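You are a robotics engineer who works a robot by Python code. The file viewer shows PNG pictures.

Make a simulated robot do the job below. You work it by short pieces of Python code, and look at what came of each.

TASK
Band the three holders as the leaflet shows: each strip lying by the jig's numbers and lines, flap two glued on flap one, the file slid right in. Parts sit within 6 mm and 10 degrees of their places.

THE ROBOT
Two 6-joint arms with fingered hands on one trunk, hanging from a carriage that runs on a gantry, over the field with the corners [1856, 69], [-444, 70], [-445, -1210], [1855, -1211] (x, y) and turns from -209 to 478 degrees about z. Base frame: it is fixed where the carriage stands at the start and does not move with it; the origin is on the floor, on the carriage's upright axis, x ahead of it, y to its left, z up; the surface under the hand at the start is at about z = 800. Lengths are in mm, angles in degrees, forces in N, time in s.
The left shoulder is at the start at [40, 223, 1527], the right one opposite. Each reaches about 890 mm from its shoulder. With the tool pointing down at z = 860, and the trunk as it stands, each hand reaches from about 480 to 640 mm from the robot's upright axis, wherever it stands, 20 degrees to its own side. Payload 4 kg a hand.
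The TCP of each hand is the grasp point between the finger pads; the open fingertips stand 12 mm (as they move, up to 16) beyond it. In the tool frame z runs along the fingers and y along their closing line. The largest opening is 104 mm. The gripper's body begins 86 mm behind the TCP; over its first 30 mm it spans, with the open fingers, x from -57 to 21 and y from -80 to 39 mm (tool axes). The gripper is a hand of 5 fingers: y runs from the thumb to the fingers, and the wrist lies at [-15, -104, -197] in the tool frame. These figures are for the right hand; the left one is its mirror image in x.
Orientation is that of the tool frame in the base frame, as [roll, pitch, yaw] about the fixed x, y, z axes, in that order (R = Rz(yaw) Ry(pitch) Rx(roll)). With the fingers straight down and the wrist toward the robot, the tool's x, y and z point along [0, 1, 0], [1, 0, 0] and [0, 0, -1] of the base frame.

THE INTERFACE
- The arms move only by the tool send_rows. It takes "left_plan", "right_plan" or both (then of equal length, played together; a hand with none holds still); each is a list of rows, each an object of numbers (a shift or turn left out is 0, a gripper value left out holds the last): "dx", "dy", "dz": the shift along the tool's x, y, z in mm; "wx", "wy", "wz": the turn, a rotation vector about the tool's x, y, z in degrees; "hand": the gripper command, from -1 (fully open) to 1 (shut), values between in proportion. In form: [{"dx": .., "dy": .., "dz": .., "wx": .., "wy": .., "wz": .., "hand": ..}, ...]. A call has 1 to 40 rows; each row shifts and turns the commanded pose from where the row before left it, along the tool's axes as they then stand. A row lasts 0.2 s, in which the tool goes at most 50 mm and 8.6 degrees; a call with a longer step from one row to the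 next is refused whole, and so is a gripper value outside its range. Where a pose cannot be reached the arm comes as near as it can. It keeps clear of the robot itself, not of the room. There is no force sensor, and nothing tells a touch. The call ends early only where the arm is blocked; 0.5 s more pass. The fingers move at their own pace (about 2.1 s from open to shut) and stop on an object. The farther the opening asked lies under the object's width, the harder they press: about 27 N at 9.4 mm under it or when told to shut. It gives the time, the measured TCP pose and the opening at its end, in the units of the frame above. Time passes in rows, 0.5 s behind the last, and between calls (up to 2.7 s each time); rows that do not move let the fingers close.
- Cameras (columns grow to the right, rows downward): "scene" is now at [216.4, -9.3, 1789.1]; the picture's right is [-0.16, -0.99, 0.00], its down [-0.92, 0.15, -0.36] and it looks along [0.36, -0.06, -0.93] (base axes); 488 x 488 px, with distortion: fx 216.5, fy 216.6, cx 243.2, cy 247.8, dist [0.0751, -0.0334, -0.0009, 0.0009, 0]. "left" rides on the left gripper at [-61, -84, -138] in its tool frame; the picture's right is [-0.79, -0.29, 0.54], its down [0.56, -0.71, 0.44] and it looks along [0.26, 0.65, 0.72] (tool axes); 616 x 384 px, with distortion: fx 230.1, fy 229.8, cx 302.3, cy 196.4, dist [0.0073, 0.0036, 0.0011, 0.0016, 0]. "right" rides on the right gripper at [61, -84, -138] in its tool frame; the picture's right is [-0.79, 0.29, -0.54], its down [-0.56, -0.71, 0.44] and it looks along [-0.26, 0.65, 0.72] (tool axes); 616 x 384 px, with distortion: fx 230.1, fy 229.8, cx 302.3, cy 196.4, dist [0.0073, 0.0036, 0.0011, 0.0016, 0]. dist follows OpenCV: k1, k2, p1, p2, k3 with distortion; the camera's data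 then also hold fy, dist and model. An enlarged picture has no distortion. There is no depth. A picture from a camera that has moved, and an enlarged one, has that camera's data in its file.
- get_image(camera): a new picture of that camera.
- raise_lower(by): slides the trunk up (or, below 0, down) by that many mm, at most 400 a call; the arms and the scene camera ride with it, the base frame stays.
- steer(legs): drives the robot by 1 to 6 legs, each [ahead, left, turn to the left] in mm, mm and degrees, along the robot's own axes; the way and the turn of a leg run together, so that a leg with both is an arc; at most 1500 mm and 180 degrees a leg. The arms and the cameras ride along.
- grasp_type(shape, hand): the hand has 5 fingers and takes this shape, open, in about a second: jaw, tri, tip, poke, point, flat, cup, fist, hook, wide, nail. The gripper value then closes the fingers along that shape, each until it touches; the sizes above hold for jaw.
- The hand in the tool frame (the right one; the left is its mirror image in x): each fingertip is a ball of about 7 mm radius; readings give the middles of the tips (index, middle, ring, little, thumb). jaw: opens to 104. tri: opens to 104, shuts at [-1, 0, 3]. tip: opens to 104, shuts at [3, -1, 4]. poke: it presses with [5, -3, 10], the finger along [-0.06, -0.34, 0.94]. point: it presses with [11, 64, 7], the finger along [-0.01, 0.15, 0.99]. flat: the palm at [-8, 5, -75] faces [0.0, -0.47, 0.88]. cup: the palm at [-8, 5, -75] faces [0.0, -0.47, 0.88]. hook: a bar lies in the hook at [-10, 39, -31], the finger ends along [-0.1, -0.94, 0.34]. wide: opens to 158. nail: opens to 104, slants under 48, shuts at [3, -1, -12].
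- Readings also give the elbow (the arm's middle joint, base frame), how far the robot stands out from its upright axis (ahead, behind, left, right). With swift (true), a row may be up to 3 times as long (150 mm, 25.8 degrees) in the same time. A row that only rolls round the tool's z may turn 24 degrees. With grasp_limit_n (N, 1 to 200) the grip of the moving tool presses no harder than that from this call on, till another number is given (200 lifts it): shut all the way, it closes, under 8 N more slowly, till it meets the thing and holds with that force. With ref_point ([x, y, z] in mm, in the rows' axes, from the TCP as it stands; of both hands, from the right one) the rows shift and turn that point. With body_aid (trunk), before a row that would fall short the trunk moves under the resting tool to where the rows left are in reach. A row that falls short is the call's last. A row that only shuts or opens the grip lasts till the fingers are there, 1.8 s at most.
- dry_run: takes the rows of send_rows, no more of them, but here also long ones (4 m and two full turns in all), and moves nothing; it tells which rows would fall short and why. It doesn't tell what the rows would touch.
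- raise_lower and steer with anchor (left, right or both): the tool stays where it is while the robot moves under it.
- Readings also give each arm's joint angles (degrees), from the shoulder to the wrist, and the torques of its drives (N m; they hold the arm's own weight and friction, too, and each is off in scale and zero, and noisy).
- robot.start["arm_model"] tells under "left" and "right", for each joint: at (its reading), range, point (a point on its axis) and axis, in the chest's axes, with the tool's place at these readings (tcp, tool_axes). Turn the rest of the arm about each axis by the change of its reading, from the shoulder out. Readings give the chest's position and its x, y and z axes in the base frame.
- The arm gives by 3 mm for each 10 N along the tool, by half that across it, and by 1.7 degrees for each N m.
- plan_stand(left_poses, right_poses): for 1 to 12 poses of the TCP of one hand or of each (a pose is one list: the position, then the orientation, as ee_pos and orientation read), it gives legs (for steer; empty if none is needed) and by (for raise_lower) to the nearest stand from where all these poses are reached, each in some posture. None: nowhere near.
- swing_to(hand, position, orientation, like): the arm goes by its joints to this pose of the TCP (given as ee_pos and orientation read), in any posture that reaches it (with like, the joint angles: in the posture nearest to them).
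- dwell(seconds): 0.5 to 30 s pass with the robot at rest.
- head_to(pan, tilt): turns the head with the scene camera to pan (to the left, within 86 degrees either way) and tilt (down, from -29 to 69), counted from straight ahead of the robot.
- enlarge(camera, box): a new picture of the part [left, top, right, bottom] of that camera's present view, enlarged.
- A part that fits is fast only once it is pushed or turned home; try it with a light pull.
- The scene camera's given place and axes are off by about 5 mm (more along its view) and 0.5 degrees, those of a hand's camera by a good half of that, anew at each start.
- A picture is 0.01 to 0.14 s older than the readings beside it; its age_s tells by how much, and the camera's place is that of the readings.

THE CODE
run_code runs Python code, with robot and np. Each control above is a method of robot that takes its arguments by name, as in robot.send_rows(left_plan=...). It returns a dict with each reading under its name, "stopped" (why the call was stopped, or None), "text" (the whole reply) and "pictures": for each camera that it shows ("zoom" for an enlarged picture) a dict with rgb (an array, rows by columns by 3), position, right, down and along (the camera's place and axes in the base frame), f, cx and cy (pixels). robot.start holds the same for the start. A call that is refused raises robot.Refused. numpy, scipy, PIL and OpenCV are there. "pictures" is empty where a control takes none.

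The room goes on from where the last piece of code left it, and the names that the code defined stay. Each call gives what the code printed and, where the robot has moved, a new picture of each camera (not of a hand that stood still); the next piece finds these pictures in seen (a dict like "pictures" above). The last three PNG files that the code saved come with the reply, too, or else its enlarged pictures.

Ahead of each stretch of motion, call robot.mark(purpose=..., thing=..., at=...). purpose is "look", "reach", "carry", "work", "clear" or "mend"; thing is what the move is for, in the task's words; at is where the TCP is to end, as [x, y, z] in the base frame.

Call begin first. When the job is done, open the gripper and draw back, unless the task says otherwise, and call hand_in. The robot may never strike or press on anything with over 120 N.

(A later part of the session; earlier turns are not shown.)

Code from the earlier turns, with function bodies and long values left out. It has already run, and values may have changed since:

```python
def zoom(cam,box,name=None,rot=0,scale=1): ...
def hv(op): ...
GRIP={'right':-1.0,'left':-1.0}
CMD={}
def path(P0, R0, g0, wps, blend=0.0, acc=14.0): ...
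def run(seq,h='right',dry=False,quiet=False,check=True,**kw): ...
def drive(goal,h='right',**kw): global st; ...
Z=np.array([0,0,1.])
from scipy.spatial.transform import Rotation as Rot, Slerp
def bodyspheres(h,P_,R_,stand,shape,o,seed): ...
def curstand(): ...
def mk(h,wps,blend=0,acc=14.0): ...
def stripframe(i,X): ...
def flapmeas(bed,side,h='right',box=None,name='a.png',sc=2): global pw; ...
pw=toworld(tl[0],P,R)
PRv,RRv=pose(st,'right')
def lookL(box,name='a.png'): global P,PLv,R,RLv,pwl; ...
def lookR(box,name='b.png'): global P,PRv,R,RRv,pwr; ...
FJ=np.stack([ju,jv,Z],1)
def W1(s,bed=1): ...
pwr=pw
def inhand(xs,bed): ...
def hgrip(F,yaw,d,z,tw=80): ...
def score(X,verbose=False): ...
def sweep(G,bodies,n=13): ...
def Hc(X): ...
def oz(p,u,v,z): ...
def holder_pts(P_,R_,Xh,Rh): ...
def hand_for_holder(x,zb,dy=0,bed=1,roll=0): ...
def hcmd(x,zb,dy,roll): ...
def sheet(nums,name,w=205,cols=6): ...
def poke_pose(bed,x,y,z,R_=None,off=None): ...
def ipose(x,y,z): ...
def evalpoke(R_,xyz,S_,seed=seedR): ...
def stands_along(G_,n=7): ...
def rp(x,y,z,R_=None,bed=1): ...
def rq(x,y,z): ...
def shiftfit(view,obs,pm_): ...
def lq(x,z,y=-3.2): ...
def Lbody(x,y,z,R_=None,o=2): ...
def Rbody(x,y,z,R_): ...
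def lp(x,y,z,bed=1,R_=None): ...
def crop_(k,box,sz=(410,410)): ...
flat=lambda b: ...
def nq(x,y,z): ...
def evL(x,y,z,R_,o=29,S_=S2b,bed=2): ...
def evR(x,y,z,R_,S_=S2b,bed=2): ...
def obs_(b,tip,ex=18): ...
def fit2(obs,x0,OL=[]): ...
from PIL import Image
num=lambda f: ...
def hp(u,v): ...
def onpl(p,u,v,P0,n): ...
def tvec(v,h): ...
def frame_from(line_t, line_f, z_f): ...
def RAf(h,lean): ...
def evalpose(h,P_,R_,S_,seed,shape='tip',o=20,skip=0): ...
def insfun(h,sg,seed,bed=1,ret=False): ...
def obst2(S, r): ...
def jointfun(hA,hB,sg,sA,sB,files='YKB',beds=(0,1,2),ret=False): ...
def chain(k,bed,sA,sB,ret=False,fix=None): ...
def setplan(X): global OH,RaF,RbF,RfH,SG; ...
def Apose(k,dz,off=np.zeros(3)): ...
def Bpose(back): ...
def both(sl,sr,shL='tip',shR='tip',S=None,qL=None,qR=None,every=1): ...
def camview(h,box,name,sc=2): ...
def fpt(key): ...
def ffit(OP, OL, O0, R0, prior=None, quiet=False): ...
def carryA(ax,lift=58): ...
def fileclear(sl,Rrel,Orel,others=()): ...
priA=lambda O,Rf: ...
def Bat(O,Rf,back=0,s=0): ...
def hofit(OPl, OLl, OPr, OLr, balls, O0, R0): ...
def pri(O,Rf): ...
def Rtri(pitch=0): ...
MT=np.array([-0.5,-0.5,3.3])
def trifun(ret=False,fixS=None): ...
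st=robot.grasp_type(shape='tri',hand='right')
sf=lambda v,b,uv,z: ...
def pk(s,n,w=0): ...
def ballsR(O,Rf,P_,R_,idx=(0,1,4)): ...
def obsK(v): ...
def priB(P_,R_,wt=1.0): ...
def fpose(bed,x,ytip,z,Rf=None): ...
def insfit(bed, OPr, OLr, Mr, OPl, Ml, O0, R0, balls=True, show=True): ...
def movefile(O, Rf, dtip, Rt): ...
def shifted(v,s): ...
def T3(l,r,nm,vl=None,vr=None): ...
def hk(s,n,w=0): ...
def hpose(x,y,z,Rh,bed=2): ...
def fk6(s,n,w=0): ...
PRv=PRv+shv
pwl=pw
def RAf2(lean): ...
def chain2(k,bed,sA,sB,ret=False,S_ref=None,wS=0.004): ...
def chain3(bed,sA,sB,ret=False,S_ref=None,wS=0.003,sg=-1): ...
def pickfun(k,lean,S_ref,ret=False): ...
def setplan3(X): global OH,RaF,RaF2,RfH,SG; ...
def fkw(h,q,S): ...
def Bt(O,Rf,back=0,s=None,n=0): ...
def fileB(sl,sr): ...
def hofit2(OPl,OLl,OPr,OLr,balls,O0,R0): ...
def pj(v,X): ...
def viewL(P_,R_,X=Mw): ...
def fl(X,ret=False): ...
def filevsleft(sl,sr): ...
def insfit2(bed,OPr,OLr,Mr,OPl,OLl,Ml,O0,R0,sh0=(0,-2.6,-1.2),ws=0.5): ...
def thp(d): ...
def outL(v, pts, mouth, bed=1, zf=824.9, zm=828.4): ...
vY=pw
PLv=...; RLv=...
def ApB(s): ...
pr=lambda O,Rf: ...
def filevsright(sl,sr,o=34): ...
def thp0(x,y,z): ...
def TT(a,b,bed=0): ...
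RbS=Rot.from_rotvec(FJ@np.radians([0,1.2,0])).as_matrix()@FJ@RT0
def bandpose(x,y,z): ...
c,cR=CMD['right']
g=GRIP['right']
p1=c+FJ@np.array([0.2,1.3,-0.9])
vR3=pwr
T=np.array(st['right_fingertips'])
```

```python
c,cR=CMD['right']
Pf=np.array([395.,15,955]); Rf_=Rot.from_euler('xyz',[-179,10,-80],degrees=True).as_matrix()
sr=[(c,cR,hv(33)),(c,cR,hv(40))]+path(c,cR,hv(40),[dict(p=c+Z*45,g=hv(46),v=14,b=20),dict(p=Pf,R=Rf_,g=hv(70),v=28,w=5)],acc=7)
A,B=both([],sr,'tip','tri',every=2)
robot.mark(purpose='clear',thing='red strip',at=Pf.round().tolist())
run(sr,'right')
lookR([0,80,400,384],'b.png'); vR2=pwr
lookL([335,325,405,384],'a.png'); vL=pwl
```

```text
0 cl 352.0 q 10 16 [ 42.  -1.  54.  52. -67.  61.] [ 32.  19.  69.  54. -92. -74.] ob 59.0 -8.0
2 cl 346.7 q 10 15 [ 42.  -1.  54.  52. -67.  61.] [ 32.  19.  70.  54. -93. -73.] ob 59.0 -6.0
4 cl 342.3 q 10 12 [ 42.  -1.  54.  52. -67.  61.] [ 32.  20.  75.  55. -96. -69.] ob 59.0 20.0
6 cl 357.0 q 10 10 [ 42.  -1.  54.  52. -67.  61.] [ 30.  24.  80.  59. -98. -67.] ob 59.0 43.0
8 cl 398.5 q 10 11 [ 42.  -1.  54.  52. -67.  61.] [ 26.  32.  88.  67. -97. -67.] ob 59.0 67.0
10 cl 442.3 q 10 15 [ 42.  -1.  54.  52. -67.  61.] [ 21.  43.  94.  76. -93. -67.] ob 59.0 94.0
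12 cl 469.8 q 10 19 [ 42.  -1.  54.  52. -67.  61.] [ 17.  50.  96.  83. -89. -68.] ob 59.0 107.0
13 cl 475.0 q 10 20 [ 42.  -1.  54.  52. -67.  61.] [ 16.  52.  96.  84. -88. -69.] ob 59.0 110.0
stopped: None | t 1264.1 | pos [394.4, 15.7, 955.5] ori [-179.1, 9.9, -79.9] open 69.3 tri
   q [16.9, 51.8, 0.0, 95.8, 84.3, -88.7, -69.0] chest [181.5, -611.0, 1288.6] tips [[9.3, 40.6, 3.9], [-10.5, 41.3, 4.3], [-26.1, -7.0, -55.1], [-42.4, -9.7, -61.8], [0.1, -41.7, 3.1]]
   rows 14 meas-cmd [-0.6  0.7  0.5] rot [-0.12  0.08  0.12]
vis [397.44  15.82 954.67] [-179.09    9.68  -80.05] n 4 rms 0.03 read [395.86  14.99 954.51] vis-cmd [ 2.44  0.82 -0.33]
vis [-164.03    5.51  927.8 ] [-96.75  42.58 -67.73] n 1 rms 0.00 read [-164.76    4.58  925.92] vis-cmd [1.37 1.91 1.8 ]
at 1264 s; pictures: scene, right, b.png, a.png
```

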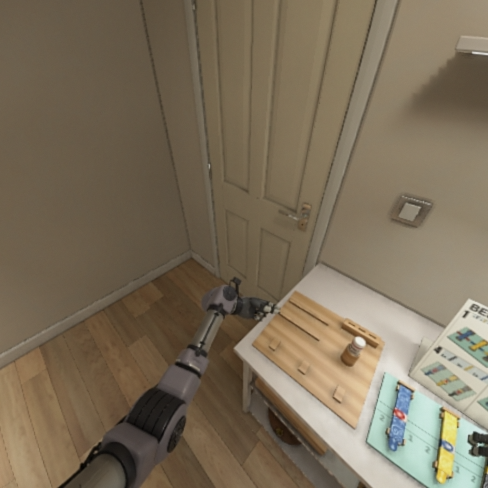

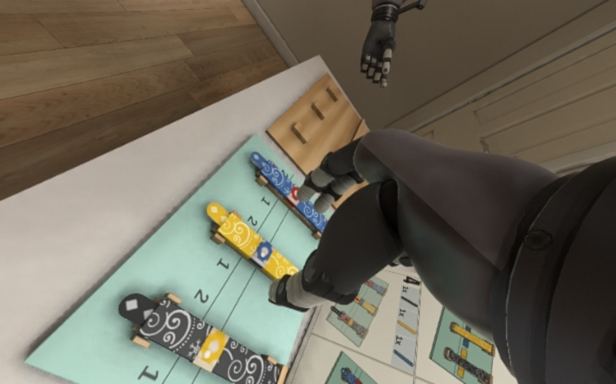

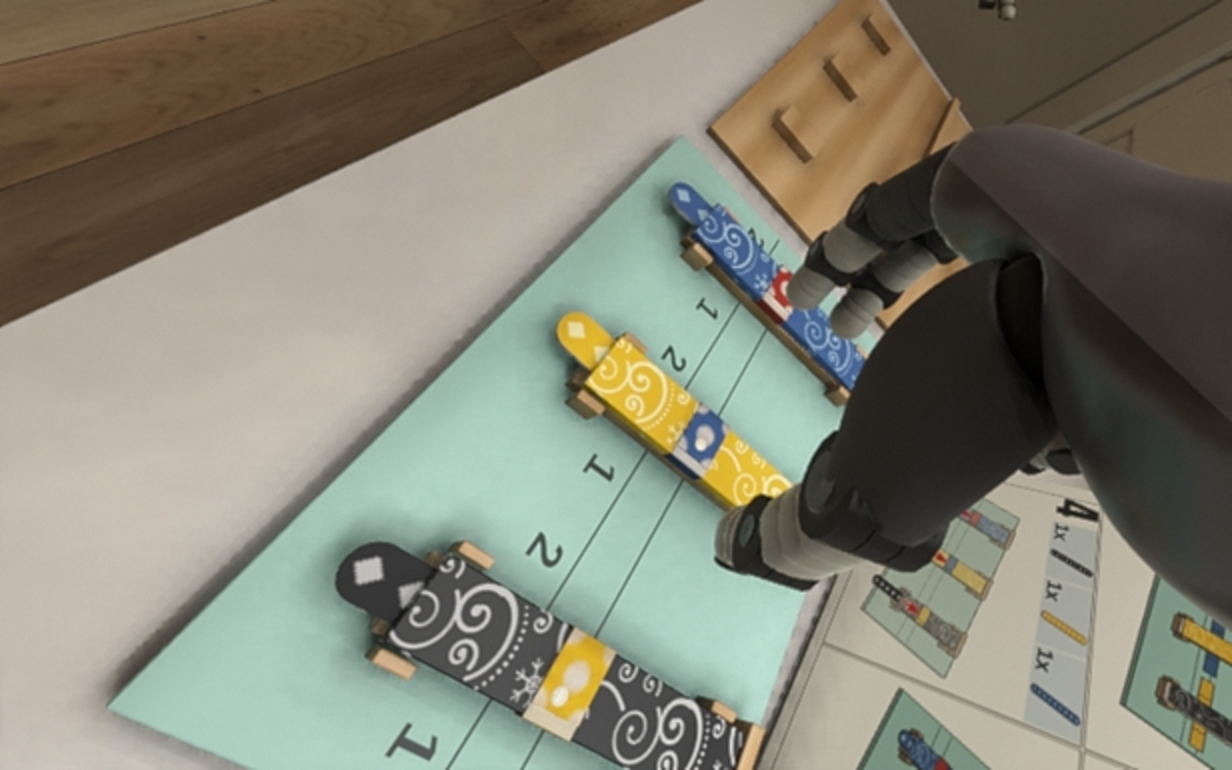

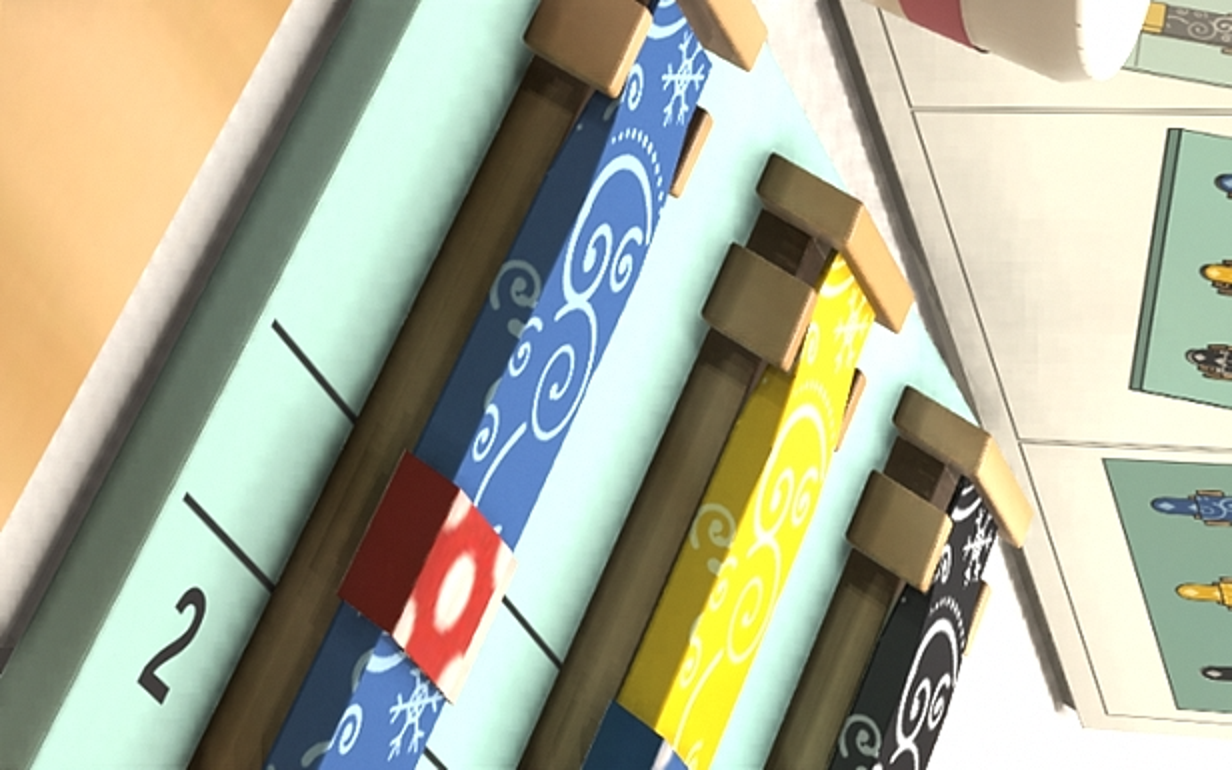

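```python
print('L lines',[sf(vL,0,uv,813) for uv in [(186,496),(273,589),(275,323),(355,419)]],'red wall',[sf(vL,0,uv,822.3) for uv in [(338,594),(405,450)]])
P,R=PRv,RRv
flapmeas(1,-1,h='right',box=[238,145,318,215],name='a.png',sc=2); w0=pw
flapmeas(1,-1,h='right',box=[195,192,295,282],name='b.png',sc=2); w1=pw
flapmeas(1,-1,h='right',box=[110,280,260,384],name='c.png',sc=2); w2=pw
```

```text
L lines [[-51.8, -13.1], [-14.5, -13.2], [-51.4, 12.0], [-14.7, 12.1]] red wall [[-15.8, -8.6], [-16.3, 12.4]]
at 1264 s; pictures: a.png, b.png, c.png
```

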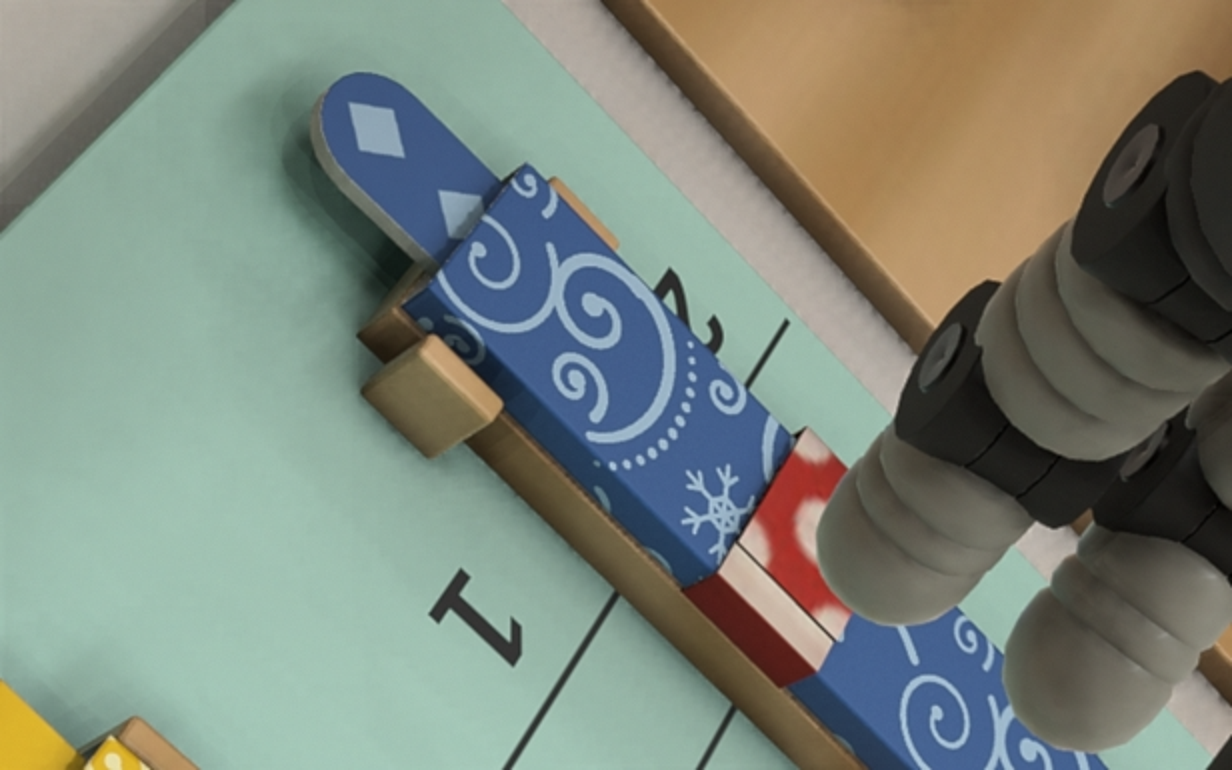

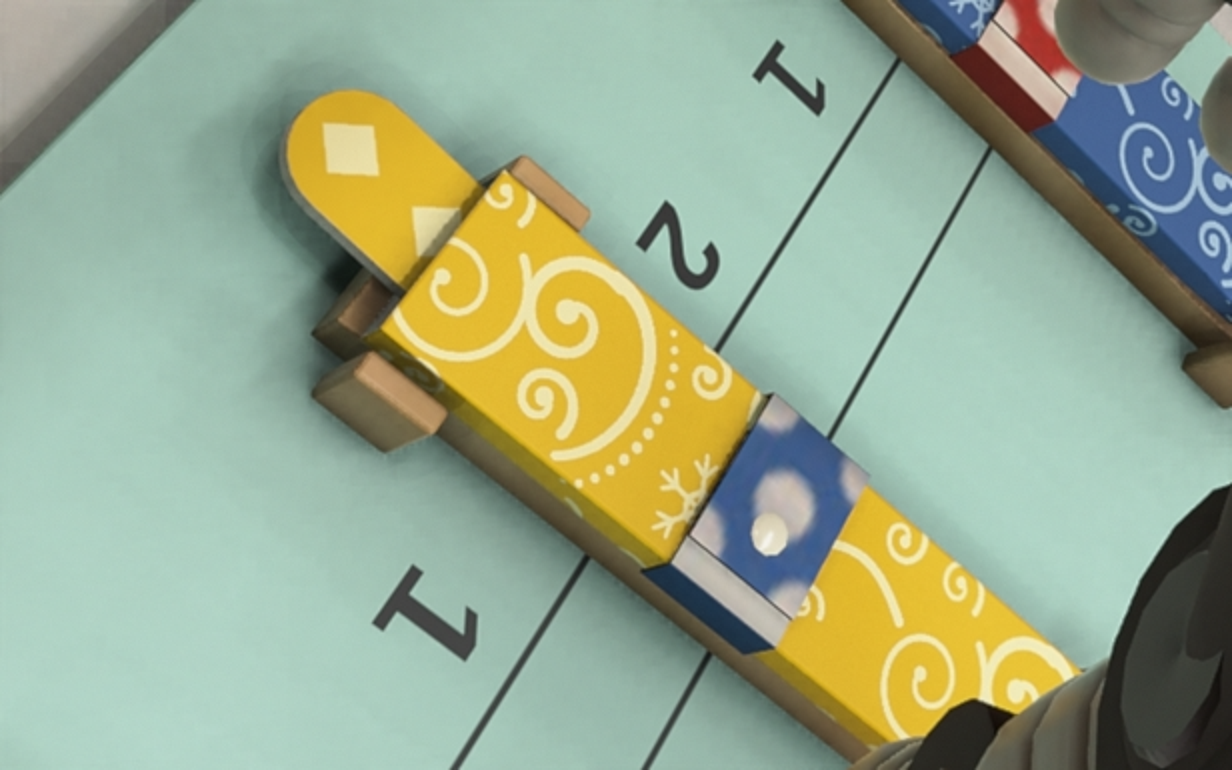

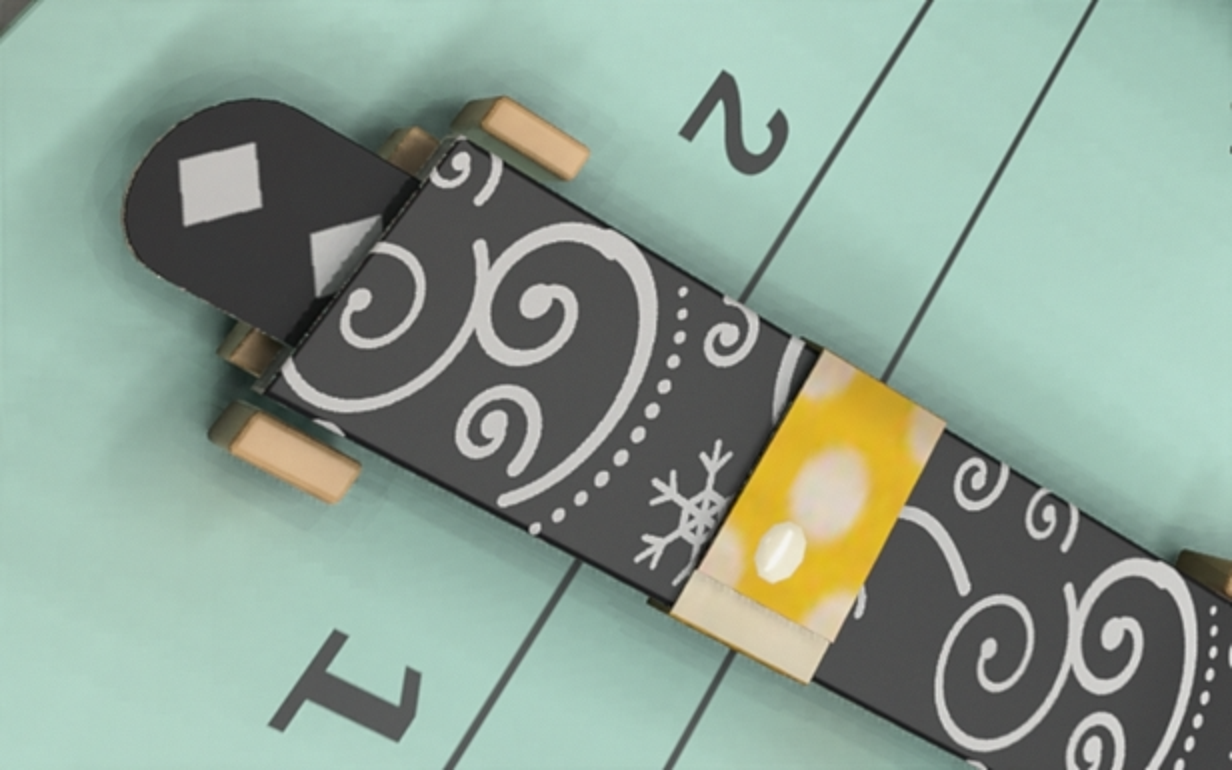

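```python
def rep(name,v,bed,lines,band,mouth,d9):
    L=np.array([sf(v,bed,uv,813) for uv in lines]); lc=(L[L[:,1]<0,1].mean()+L[L[:,1]>0,1].mean())/2
    B=np.array([sf(v,bed,uv,z) for uv,z in band]); M=np.array([sf(v,bed,uv,829.2) for uv in mouth]); D=np.array(sf(v,bed,d9,825.9))
    f=B[B[:,1]<B[:,1].mean()]; r=B[B[:,1]>=B[:,1].mean()]; bc=(f[:,1].mean()+r[:,1].mean())/2
    print(name,'lines centre %.1f'%lc,'band %+.1f'%(bc-lc),'band pts',B.tolist(),'| mouth',M.mean(0).round(1),'rel lines %.1f'%(M[:,1].mean()-lc),'| file out %.1f'%(M[:,1].mean()-(D[1]-8.33)),'file x %.1f'%D[0])
rep('red/blue',w0,0,[(615,597),(507,767),(787,322),(733,709),(700,767)],[((807,427),831.9),((716,571),830.8),((817,672),830.8),((682,589),822.3),((783,688),822.3)],[(527,162),(428,288)],(376,130))
rep('blue/yellow',w1,1,[(586,559),(455,767),(720,348),(898,62),(708,656),(646,767),(831,436),(989,151)],[((773,392),831.9),((870,478),831.9),((671,562),830.8),((775,648),830.8),((640,570),822.3),((742,654),822.3)],[(507,169),(381,329)],(351,150))
rep('yellow/black',w2,2,[(577,564),(448,767),(743,299),(928,3),(731,652),(669,767),(886,380),(1093,3)],[((823,349),831.9),((946,425),831.9),((670,611),830.8),((808,684),830.8),((647,601),822.3)],[(464,137),(264,391)],(220,184))
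flapmeas(1,-1,h='left',box=[345,355,385,384],name='a.png',sc=2) if False else None
lookL([345,357,385,384],'a.png')
P,R=PLv,RLv; flapmeas(1,-1,h='left',box=[300,200,440,350],name='b.png',sc=2)
v3=zoom('scene',[240,255,488,488]); Image.fromarray(np.array(v3['rgb'])).resize((976,976),Image.BICUBIC).save('c.png')
```

```text
red/blue lines centre -0.9 band +2.8 band pts [[-18.0, -8.7], [13.8, -9.0], [13.9, 12.3], [13.3, -8.6], [13.2, 12.8]] | mouth [ -2.  -64.7] rel lines -63.8 | file out 26.5 file x -3.6
blue/yellow lines centre -0.6 band +2.7 band pts [[-15.7, -8.6], [-15.4, 12.7], [14.8, -8.3], [15.0, 12.6], [14.9, -8.4], [15.1, 12.4]] | mouth [ -1.1 -60.9] rel lines -60.3 | file out 26.3 file x -4.5
yellow/black lines centre -0.5 band +5.0 band pts [[-15.6, -6.4], [-15.7, 14.9], [15.0, -5.9], [14.8, 15.3], [15.1, -5.7]] | mouth [  0.1 -60.8] rel lines -60.3 | file out 26.4 file x 0.9
vis [-164.03    5.51  927.8 ] [-96.75  42.58 -67.73] n 1 rms 0.00 read [-164.76    4.58  925.92] vis-cmd [1.37 1.91 1.8 ]
at 1264 s; pictures: a.png, b.png, c.png
```

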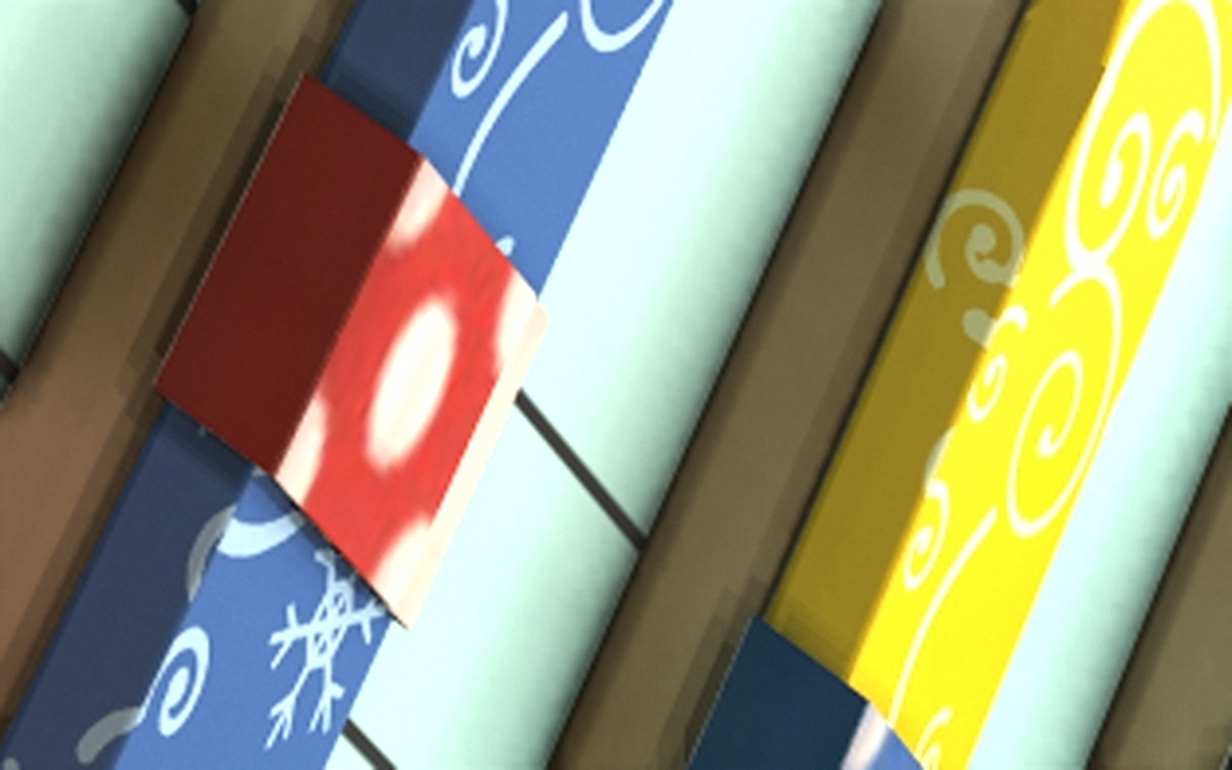

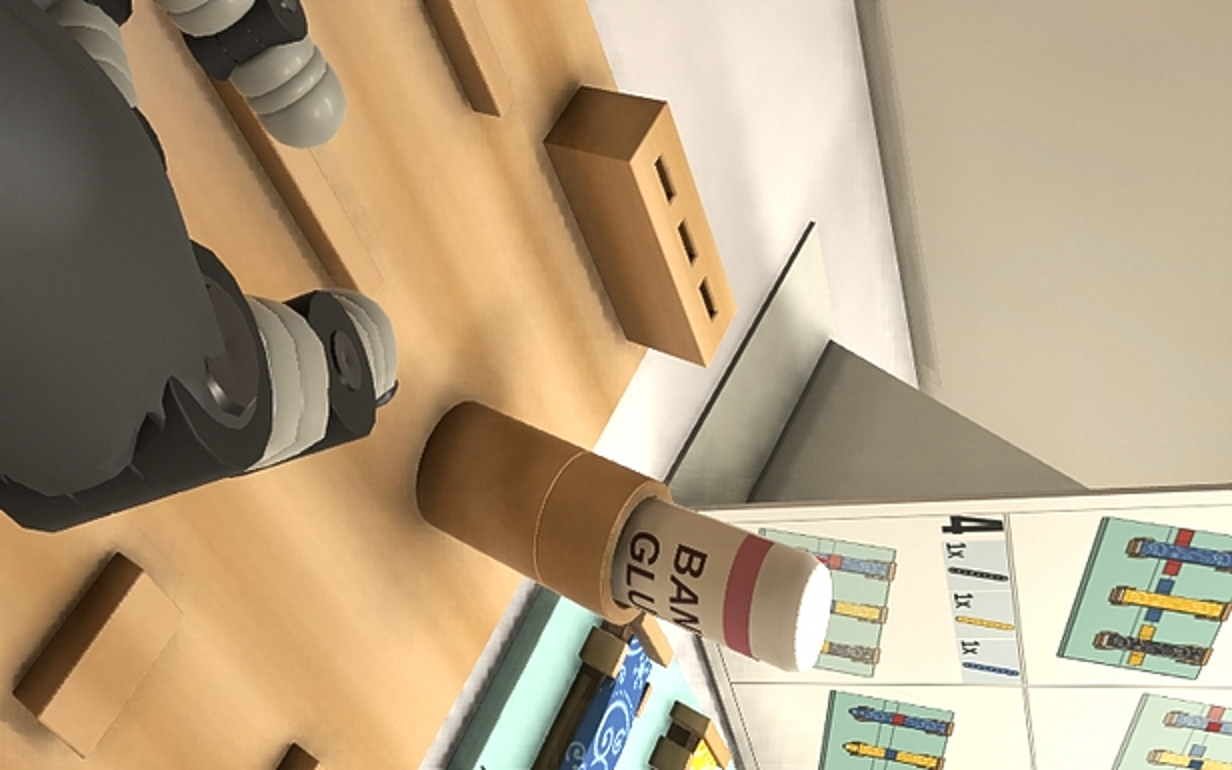

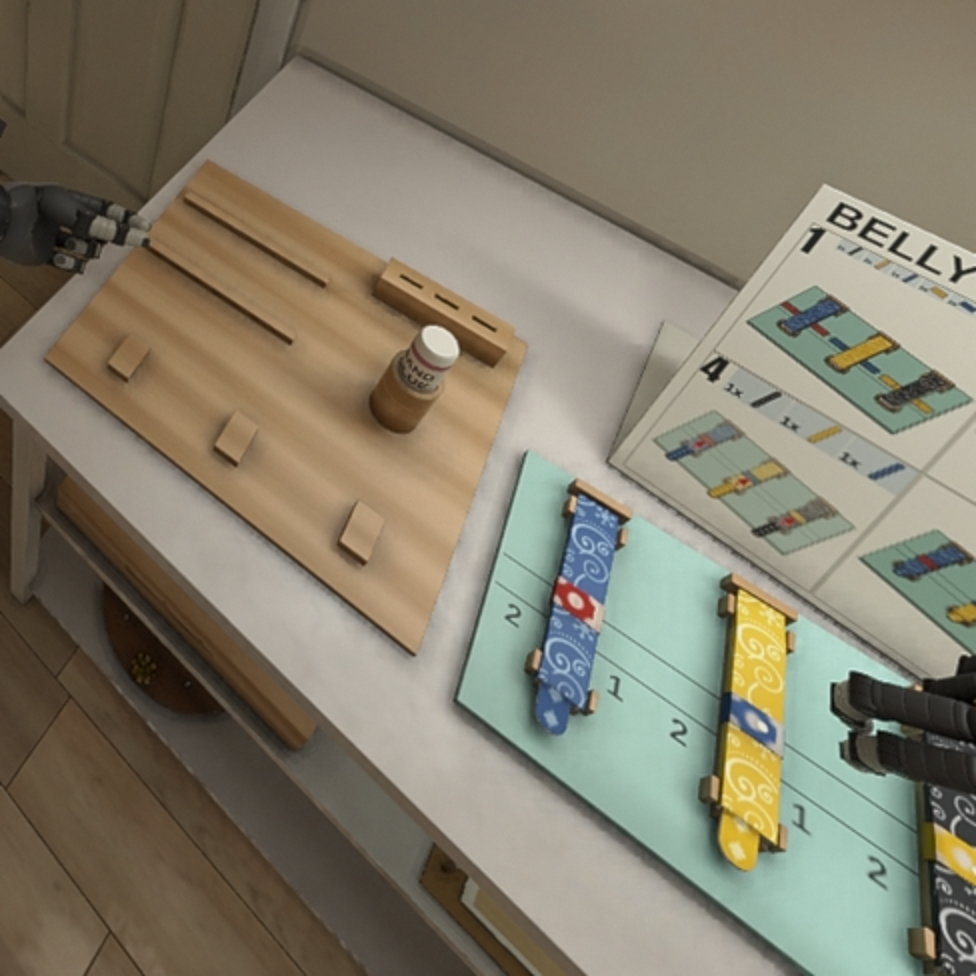

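```python
for z in (825.4,826.4):
    print(z,'yellow file (close view) D9',sf(vY,1,(394,296),z),'edges',[sf(vY,1,uv,z) for uv in [(545,180),(650,342),(250,455),(385,648)]])
    print(z,'yellow file edges',[sf(w1,1,uv,z) for uv in [(405,116),(478,183),(312,205),(398,286)]],'blue',[sf(w0,0,uv,z) for uv in [(420,100),(497,178),(345,175),(430,256)]])
print('bed1 guides inner top corners',[sf(w1,1,uv,828) for uv in [(509,167),(378,353)]],'bed0',[sf(w0,0,uv,828) for uv in [(549,183),(436,336)]],'bed2',[sf(w2,2,uv,828) for uv in [(481,127),(251,412)]])
print(curstand(), st['right_joint angles'])
def bandposeb(b,x,y,z,offv=np.array([2.8,0.3,-1.5])): return W1([x,y,z],b)-RbS@MT-offv
for z in (865,825.3): print(bodyspheres('right',bandposeb(2,-0.3,3.8,z),RbS,curstand(),'tri',44,np.array(st['right_joint angles']))[2:])
```

```text
825.4 yellow file (close view) D9 [-4.0, -78.5] edges [[-13.7, -76.7], [-13.0, -62.4], [5.9, -77.8], [6.6, -61.5]]
825.4 yellow file edges [[-14.2, -76.2], [-13.6, -62.2], [5.1, -78.0], [6.2, -62.0]] blue [[-14.1, -81.1], [-14.3, -66.0], [5.7, -82.0], [5.2, -66.4]]
826.4 yellow file (close view) D9 [-3.9, -79.0] edges [[-13.5, -77.2], [-12.8, -63.0], [6.0, -78.3], [6.8, -62.1]]
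826.4 yellow file edges [[-13.6, -76.4], [-13.1, -62.4], [5.5, -78.1], [6.7, -62.2]] blue [[-13.1, -81.2], [-13.3, -66.2], [6.6, -82.1], [6.1, -66.6]]
bed1 guides inner top corners [[-17.4, -60.6], [16.6, -59.0]] bed0 [[-18.5, -60.3], [16.9, -59.6]] bed2 [[-16.7, -59.6], [17.1, -60.3]]
[ 181.5 -611.   113.9 1288.6] [16.9, 51.8, 0.0, 95.8, 84.3, -88.7, -69.0]
(array([ 36.47,  41.58,   0.  ,  51.78,  70.82, -97.92, -91.26]), np.float64(7.778566792653223))
(array([ 40.92,  38.4 ,   0.  ,  39.  ,  65.6 , -94.26, -99.92]), np.float64(-4.998084823443207))
at 1264 s; pictures: none, as the robot has not moved
```

```python
S_=curstand(); qR0=np.array(st['right_joint angles'])
best=[]
for dx in (0,40,80,120):
    for dy in (0,20,40,60):
        for dyaw in (0,-6,-12):
            G=S_+np.array([dx,dy,dyaw,0]); q=[bodyspheres('right',bandposeb(2,-0.3,3.8,z),RbS,G,'tri',44,qR0)[3] for z in (865,825.3)]
            best.append((round(min(q),1),dx,dy,dyaw))
print(sorted([b for b in best if b[0]>=10],key=lambda b:np.hypot(b[1],b[2])+6*abs(b[3]))[:8])
```

```text
[(np.float64(14.4), 0, 40, 0), (np.float64(12.4), 40, 20, 0), (np.float64(14.7), 40, 40, 0), (np.float64(18.0), 0, 60, 0), (np.float64(17.7), 40, 60, 0), (np.float64(10.5), 80, 0, 0), (np.float64(12.5), 80, 20, 0), (np.float64(14.2), 80, 40, 0)]
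at 1264 s; pictures: none, as the robot has not moved
```

```python
G=S_+np.array([10,45,0,0]); A,B=both([],[],'tip','tri'); sw=sweep(G,[A,B]); print(sw); assert sw.min()>30
Pq=bandposeb(2,-0.3,3.8,853)
robot.mark(purpose='mend',thing='yellow strip',at=Pq.round().tolist())
drive(G)
sr=mk('right',[dict(p=Pq+Z*22,R=RbS,g=hv(48),v=26,w=5,b=15),dict(p=Pq,R=RbS,g=hv(44),v=12)],acc=7)
A,B=both([],sr,'tip','tri',every=2)
run(sr,'right')
lookR([215,190,375,310],'b.png'); vR2=pwr
T=np.array(st['right_fingertips']); print([stripframe(2,PRv+RRv@T[i]).round(1) for i in (0,1,4)])
```

```text
0 cl 475.0 q 10 20 [ 42.  -1.  54.  52. -67.  61.] [ 16.  52.  96.  84. -88. -69.] ob 59.0 110.0
[[59 58 58 58 57 57 57 56 56 56 56 55 55]
 [90 89 88 87 86 85 85 84 83 83 83 83 83]]
base [ 192.1 -565.   113.8] None
0 cl 474.4 q 11 19 [ 42.  -1.  55.  52. -67.  62.] [ 17.  51.  95.  84. -89. -70.] ob 55.0 99.0
2 cl 472.9 q 11 18 [ 42.  -1.  55.  52. -67.  62.] [ 17.  51.  88.  85. -90. -73.] ob 55.0 78.0
4 cl 468.5 q 11 16 [ 42.  -1.  55.  52. -67.  62.] [ 19.  49.  77.  84. -92. -78.] ob 55.0 43.0
6 cl 464.0 q 11 15 [ 42.  -1.  55.  52. -67.  62.] [ 20.  47.  73.  82. -93. -81.] ob 55.0 20.0
7 cl 462.6 q 11 16 [ 42.  -1.  55.  52. -67.  62.] [ 20.  46.  72.  81. -92. -82.] ob 55.0 14.0
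stopped: None | t 1267.5 | pos [468.4, 58.9, 859.6] ori [178.9, 0.1, -84.4] open 45.8 tri
   q [20.0, 46.9, 0.0, 71.4, 81.7, -92.4, -82.0] chest [191.6, -565.1, 1288.6] tips [[8.5, 30.0, 4.7], [-10.2, 28.7, 4.7], [-26.6, -7.5, -55.8], [-41.8, -10.1, -62.7], [0.0, -30.3, 3.3]]
   rows 8 meas-cmd [1.14 0.46 1.79] rot [ 0.11 -0.09  0.17]
vis [471.75  59.56 859.  ] [178.84  -0.02 -84.53] n 4 rms 0.08 read [468.91  59.53 858.45] vis-cmd [4.49 1.12 1.19]
[array([-29.1,  -4.6, 854.9]), array([-27.8,  14.1, 854.9]), array([ 31.3,   4. , 855.1])]
at 1267 s; pictures: scene, right, left, b.png
```

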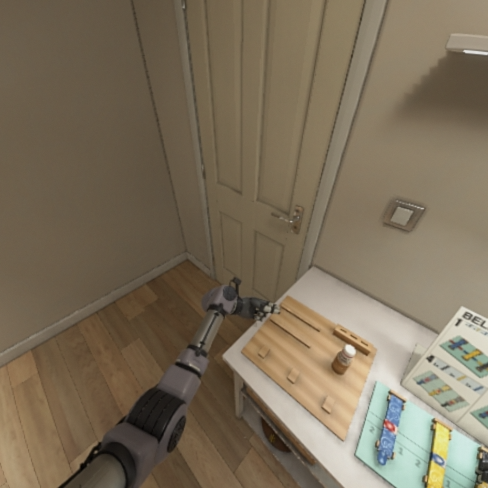

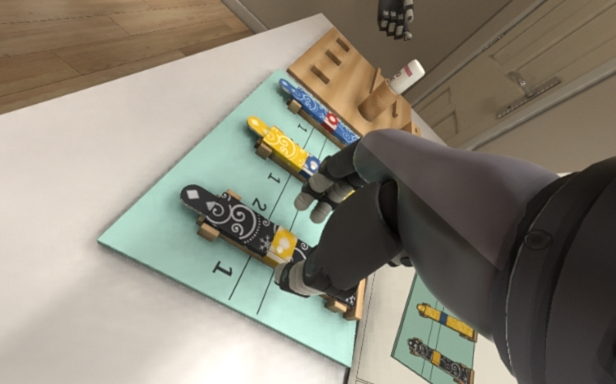

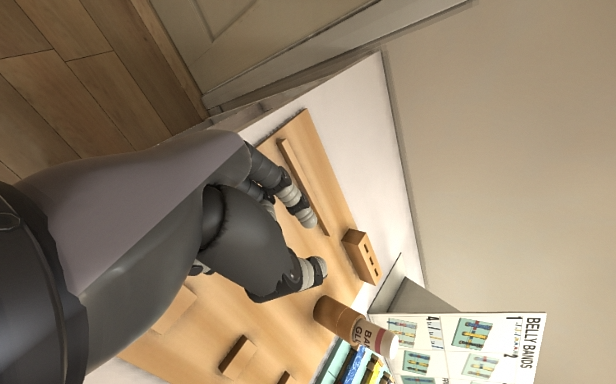

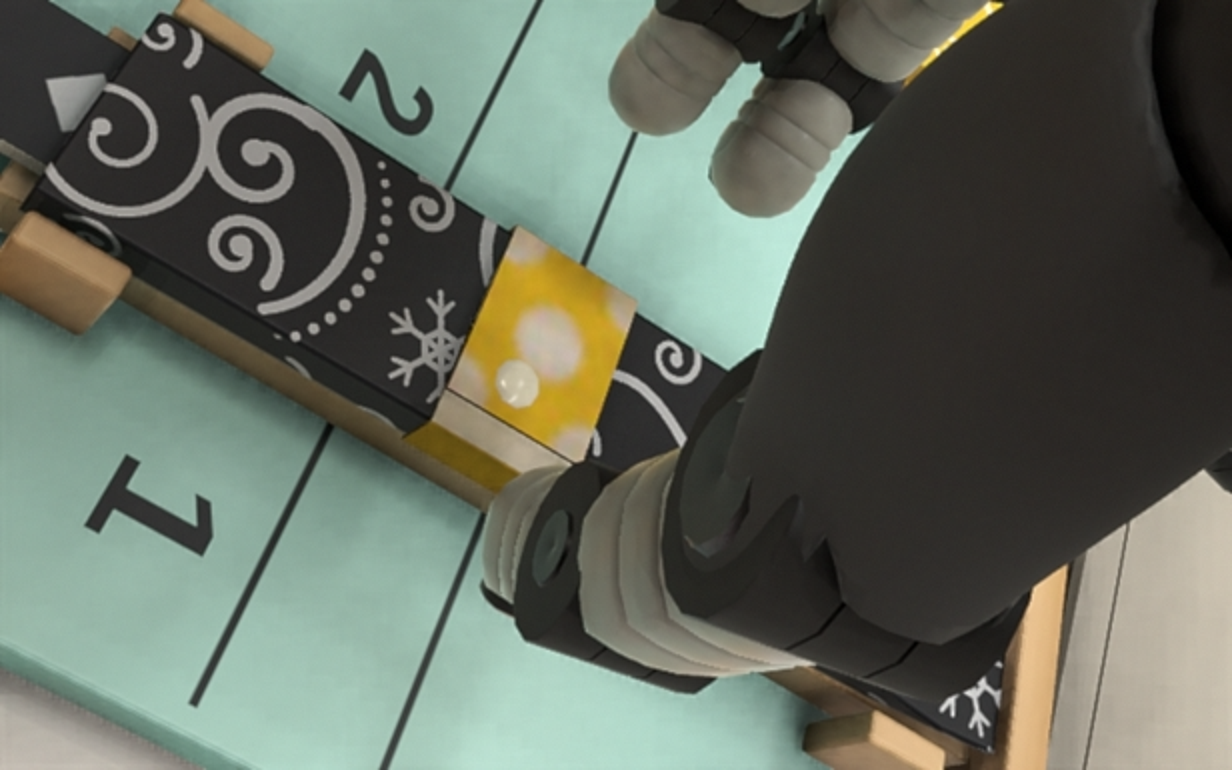

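```python
print([sf(vR2,2,uv,z) for uv,z in [((517,226),831.9),((638,302),831.9),((432,420),830.8),((402,437),822.3)]],[sf(vR2,2,uv,813) for uv in [(450,188),(586,262),(330,426),(482,516)]])
c,cR=CMD['right']; Pn=c+FJ@np.array([-1.6,0.0,-29.3])
robot.mark(purpose='mend',thing='yellow strip',at=Pn.round().tolist())
run(mk('right',[dict(p=c+FJ@np.array([-1.6,0,-14]),g=hv(42),v=10),dict(p=Pn,g=hv(40),v=7)],acc=5),'right')
lookR([250,190,378,290],'b.png'); vR2=pwr
T=np.array(st['right_fingertips']); print([stripframe(2,PRv+RRv@T[i]).round(1) for i in (0,1,4)])
```

```text
[[-15.5, -6.3], [-15.9, 14.7], [14.9, -5.9], [14.9, -6.0]] [[-27.2, -12.6], [-29.5, 12.2], [14.4, -13.0], [14.5, 11.7]]
stopped: None | t 1268.9 | pos [466.7, 57.8, 829.3] ori [178.8, 0.1, -84.4] open 40.1 tri
   q [20.7, 43.9, 0.0, 66.9, 78.6, -91.2, -85.8] chest [191.6, -565.2, 1288.6] tips [[8.2, 26.1, 4.8], [-9.9, 26.6, 3.9], [-26.2, -6.9, -55.2], [-41.3, -10.4, -61.0], [0.2, -28.3, 2.2]]
   rows 5 meas-cmd [ 1.04 -0.49  0.79] rot [0.1  0.01 0.17]
vis [469.64  57.77 829.08] [178.82  -0.07 -84.54] n 4 rms 0.08 read [466.67  57.82 827.83] vis-cmd [ 3.98 -0.52  0.57]
[array([-27.4,  -5.8, 824.8]), array([-27.9,  12.3, 825.7]), array([ 27. ,   2.2, 826.3])]
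at 1269 s; pictures: scene, right, b.png
```

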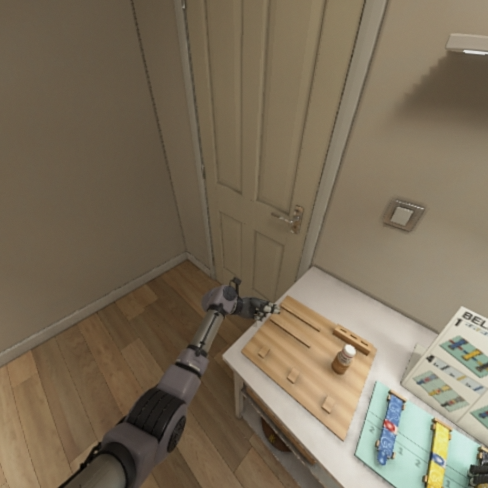

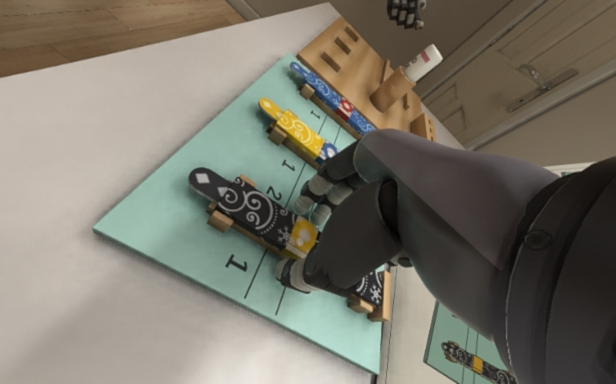

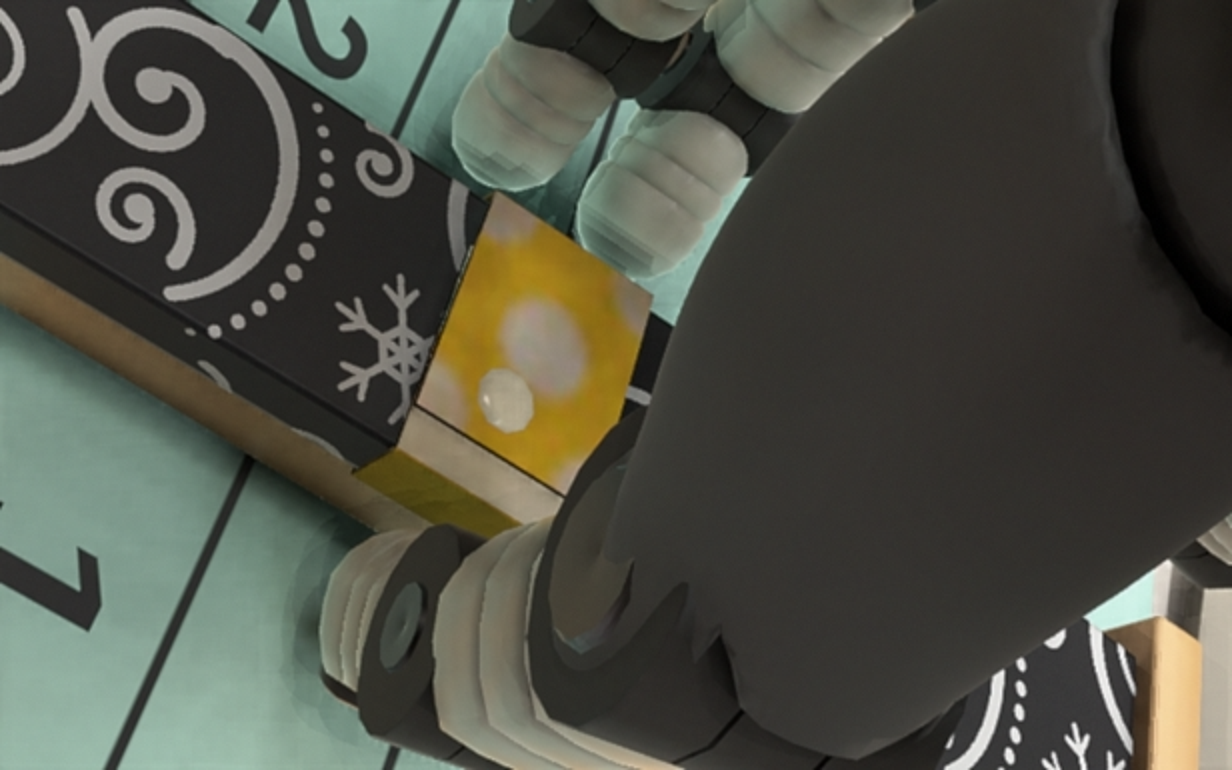

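```python
c,cR=CMD['right']; p1=c+FJ@np.array([0.1,0.9,-0.9])
robot.mark(purpose='mend',thing='yellow strip',at=p1.round().tolist())
run([(p1,cR,hv(36)),(p1,cR,hv(32.5)),(p1,cR,hv(29)),(p1,cR,hv(25.5))],'right',grasp_limit_n=2.5)
lookR([250,190,378,290],'b.png'); vR2=pwr; Pv0=PRv.copy()
T=np.array(st['right_fingertips']); print([stripframe(2,PRv+RRv@T[i]).round(1) for i in (0,1,4)])
```

```text
stopped: None | t 1270.5 | pos [466.6, 60.2, 829.8] ori [178.9, 0.1, -84.4] open 30.2 tri
   q [21.4, 43.6, 0.0, 66.1, 78.2, -91.4, -86.2] chest [191.6, -565.2, 1288.6] tips [[6.7, 21.6, 4.3], [-10.2, 22.4, 3.5], [-26.5, -7.1, -58.8], [-42.5, -9.5, -64.7], [-0.8, -22.2, 2.8]]
   rows 4 meas-cmd [0.92 1.   2.19] rot [ 0.11 -0.09  0.17]
vis [469.74  60.01 828.63] [178.85  -0.05 -84.51] n 4 rms 0.08 read [466.24  60.52 828.62] vis-cmd [4.07 0.82 1.02]
[array([-22.6,  -2.1, 824.8]), array([-23.4,  14.8, 825.6]), array([ 21.2,   5.4, 825.4])]
at 1271 s; pictures: scene, right, b.png
```

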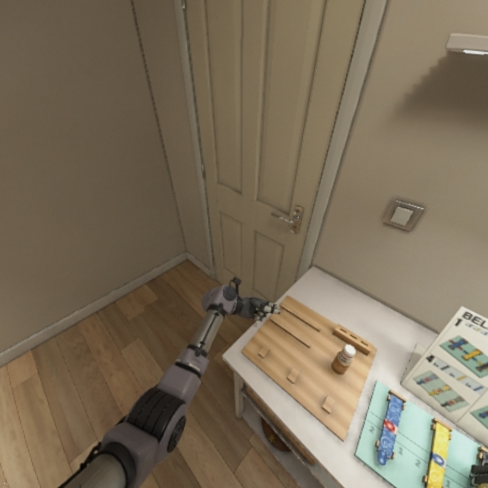

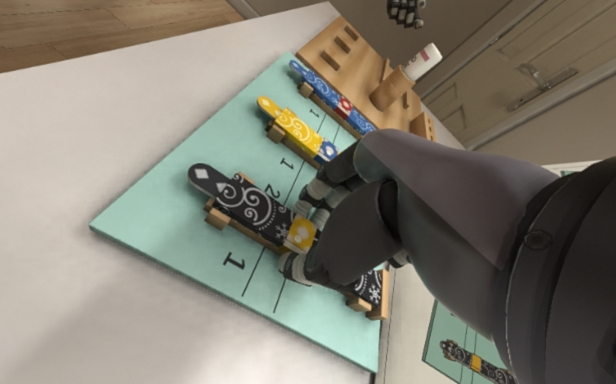

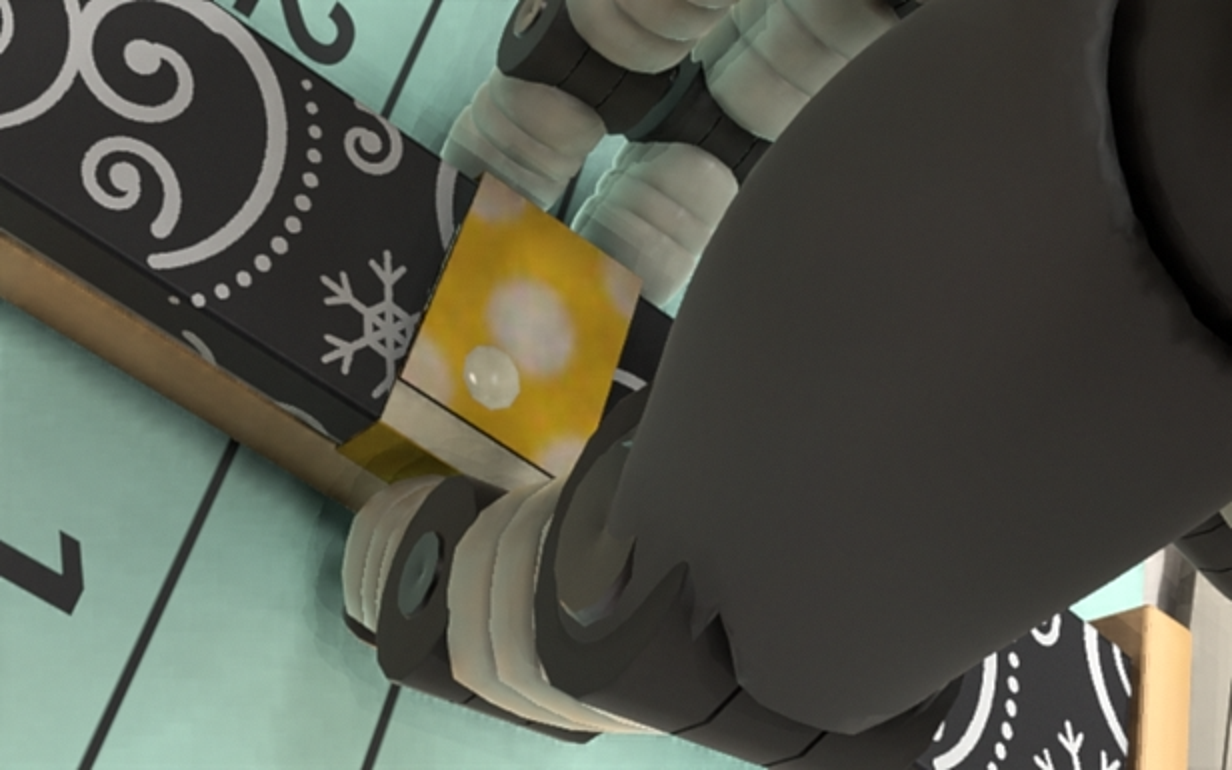

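```python
print(st['right_ee_pos'],st['right_opening'],CMD['right'][0],GRIP['right'])
lookR([250,190,378,290],'b.png'); vR2=pwr
print(PRv-Pv0)
```

```text
[466.6, 60.2, 829.8] 30.2 [465.68  59.2  827.61] 0.5096153846153846
vis [469.75  60.05 828.61] [178.84  -0.04 -84.52] n 4 rms 0.08 read [466.34  60.53 828.62] vis-cmd [4.07 0.85 1.  ]
[ 0.01  0.04 -0.01]
at 1275 s; pictures: b.png
```

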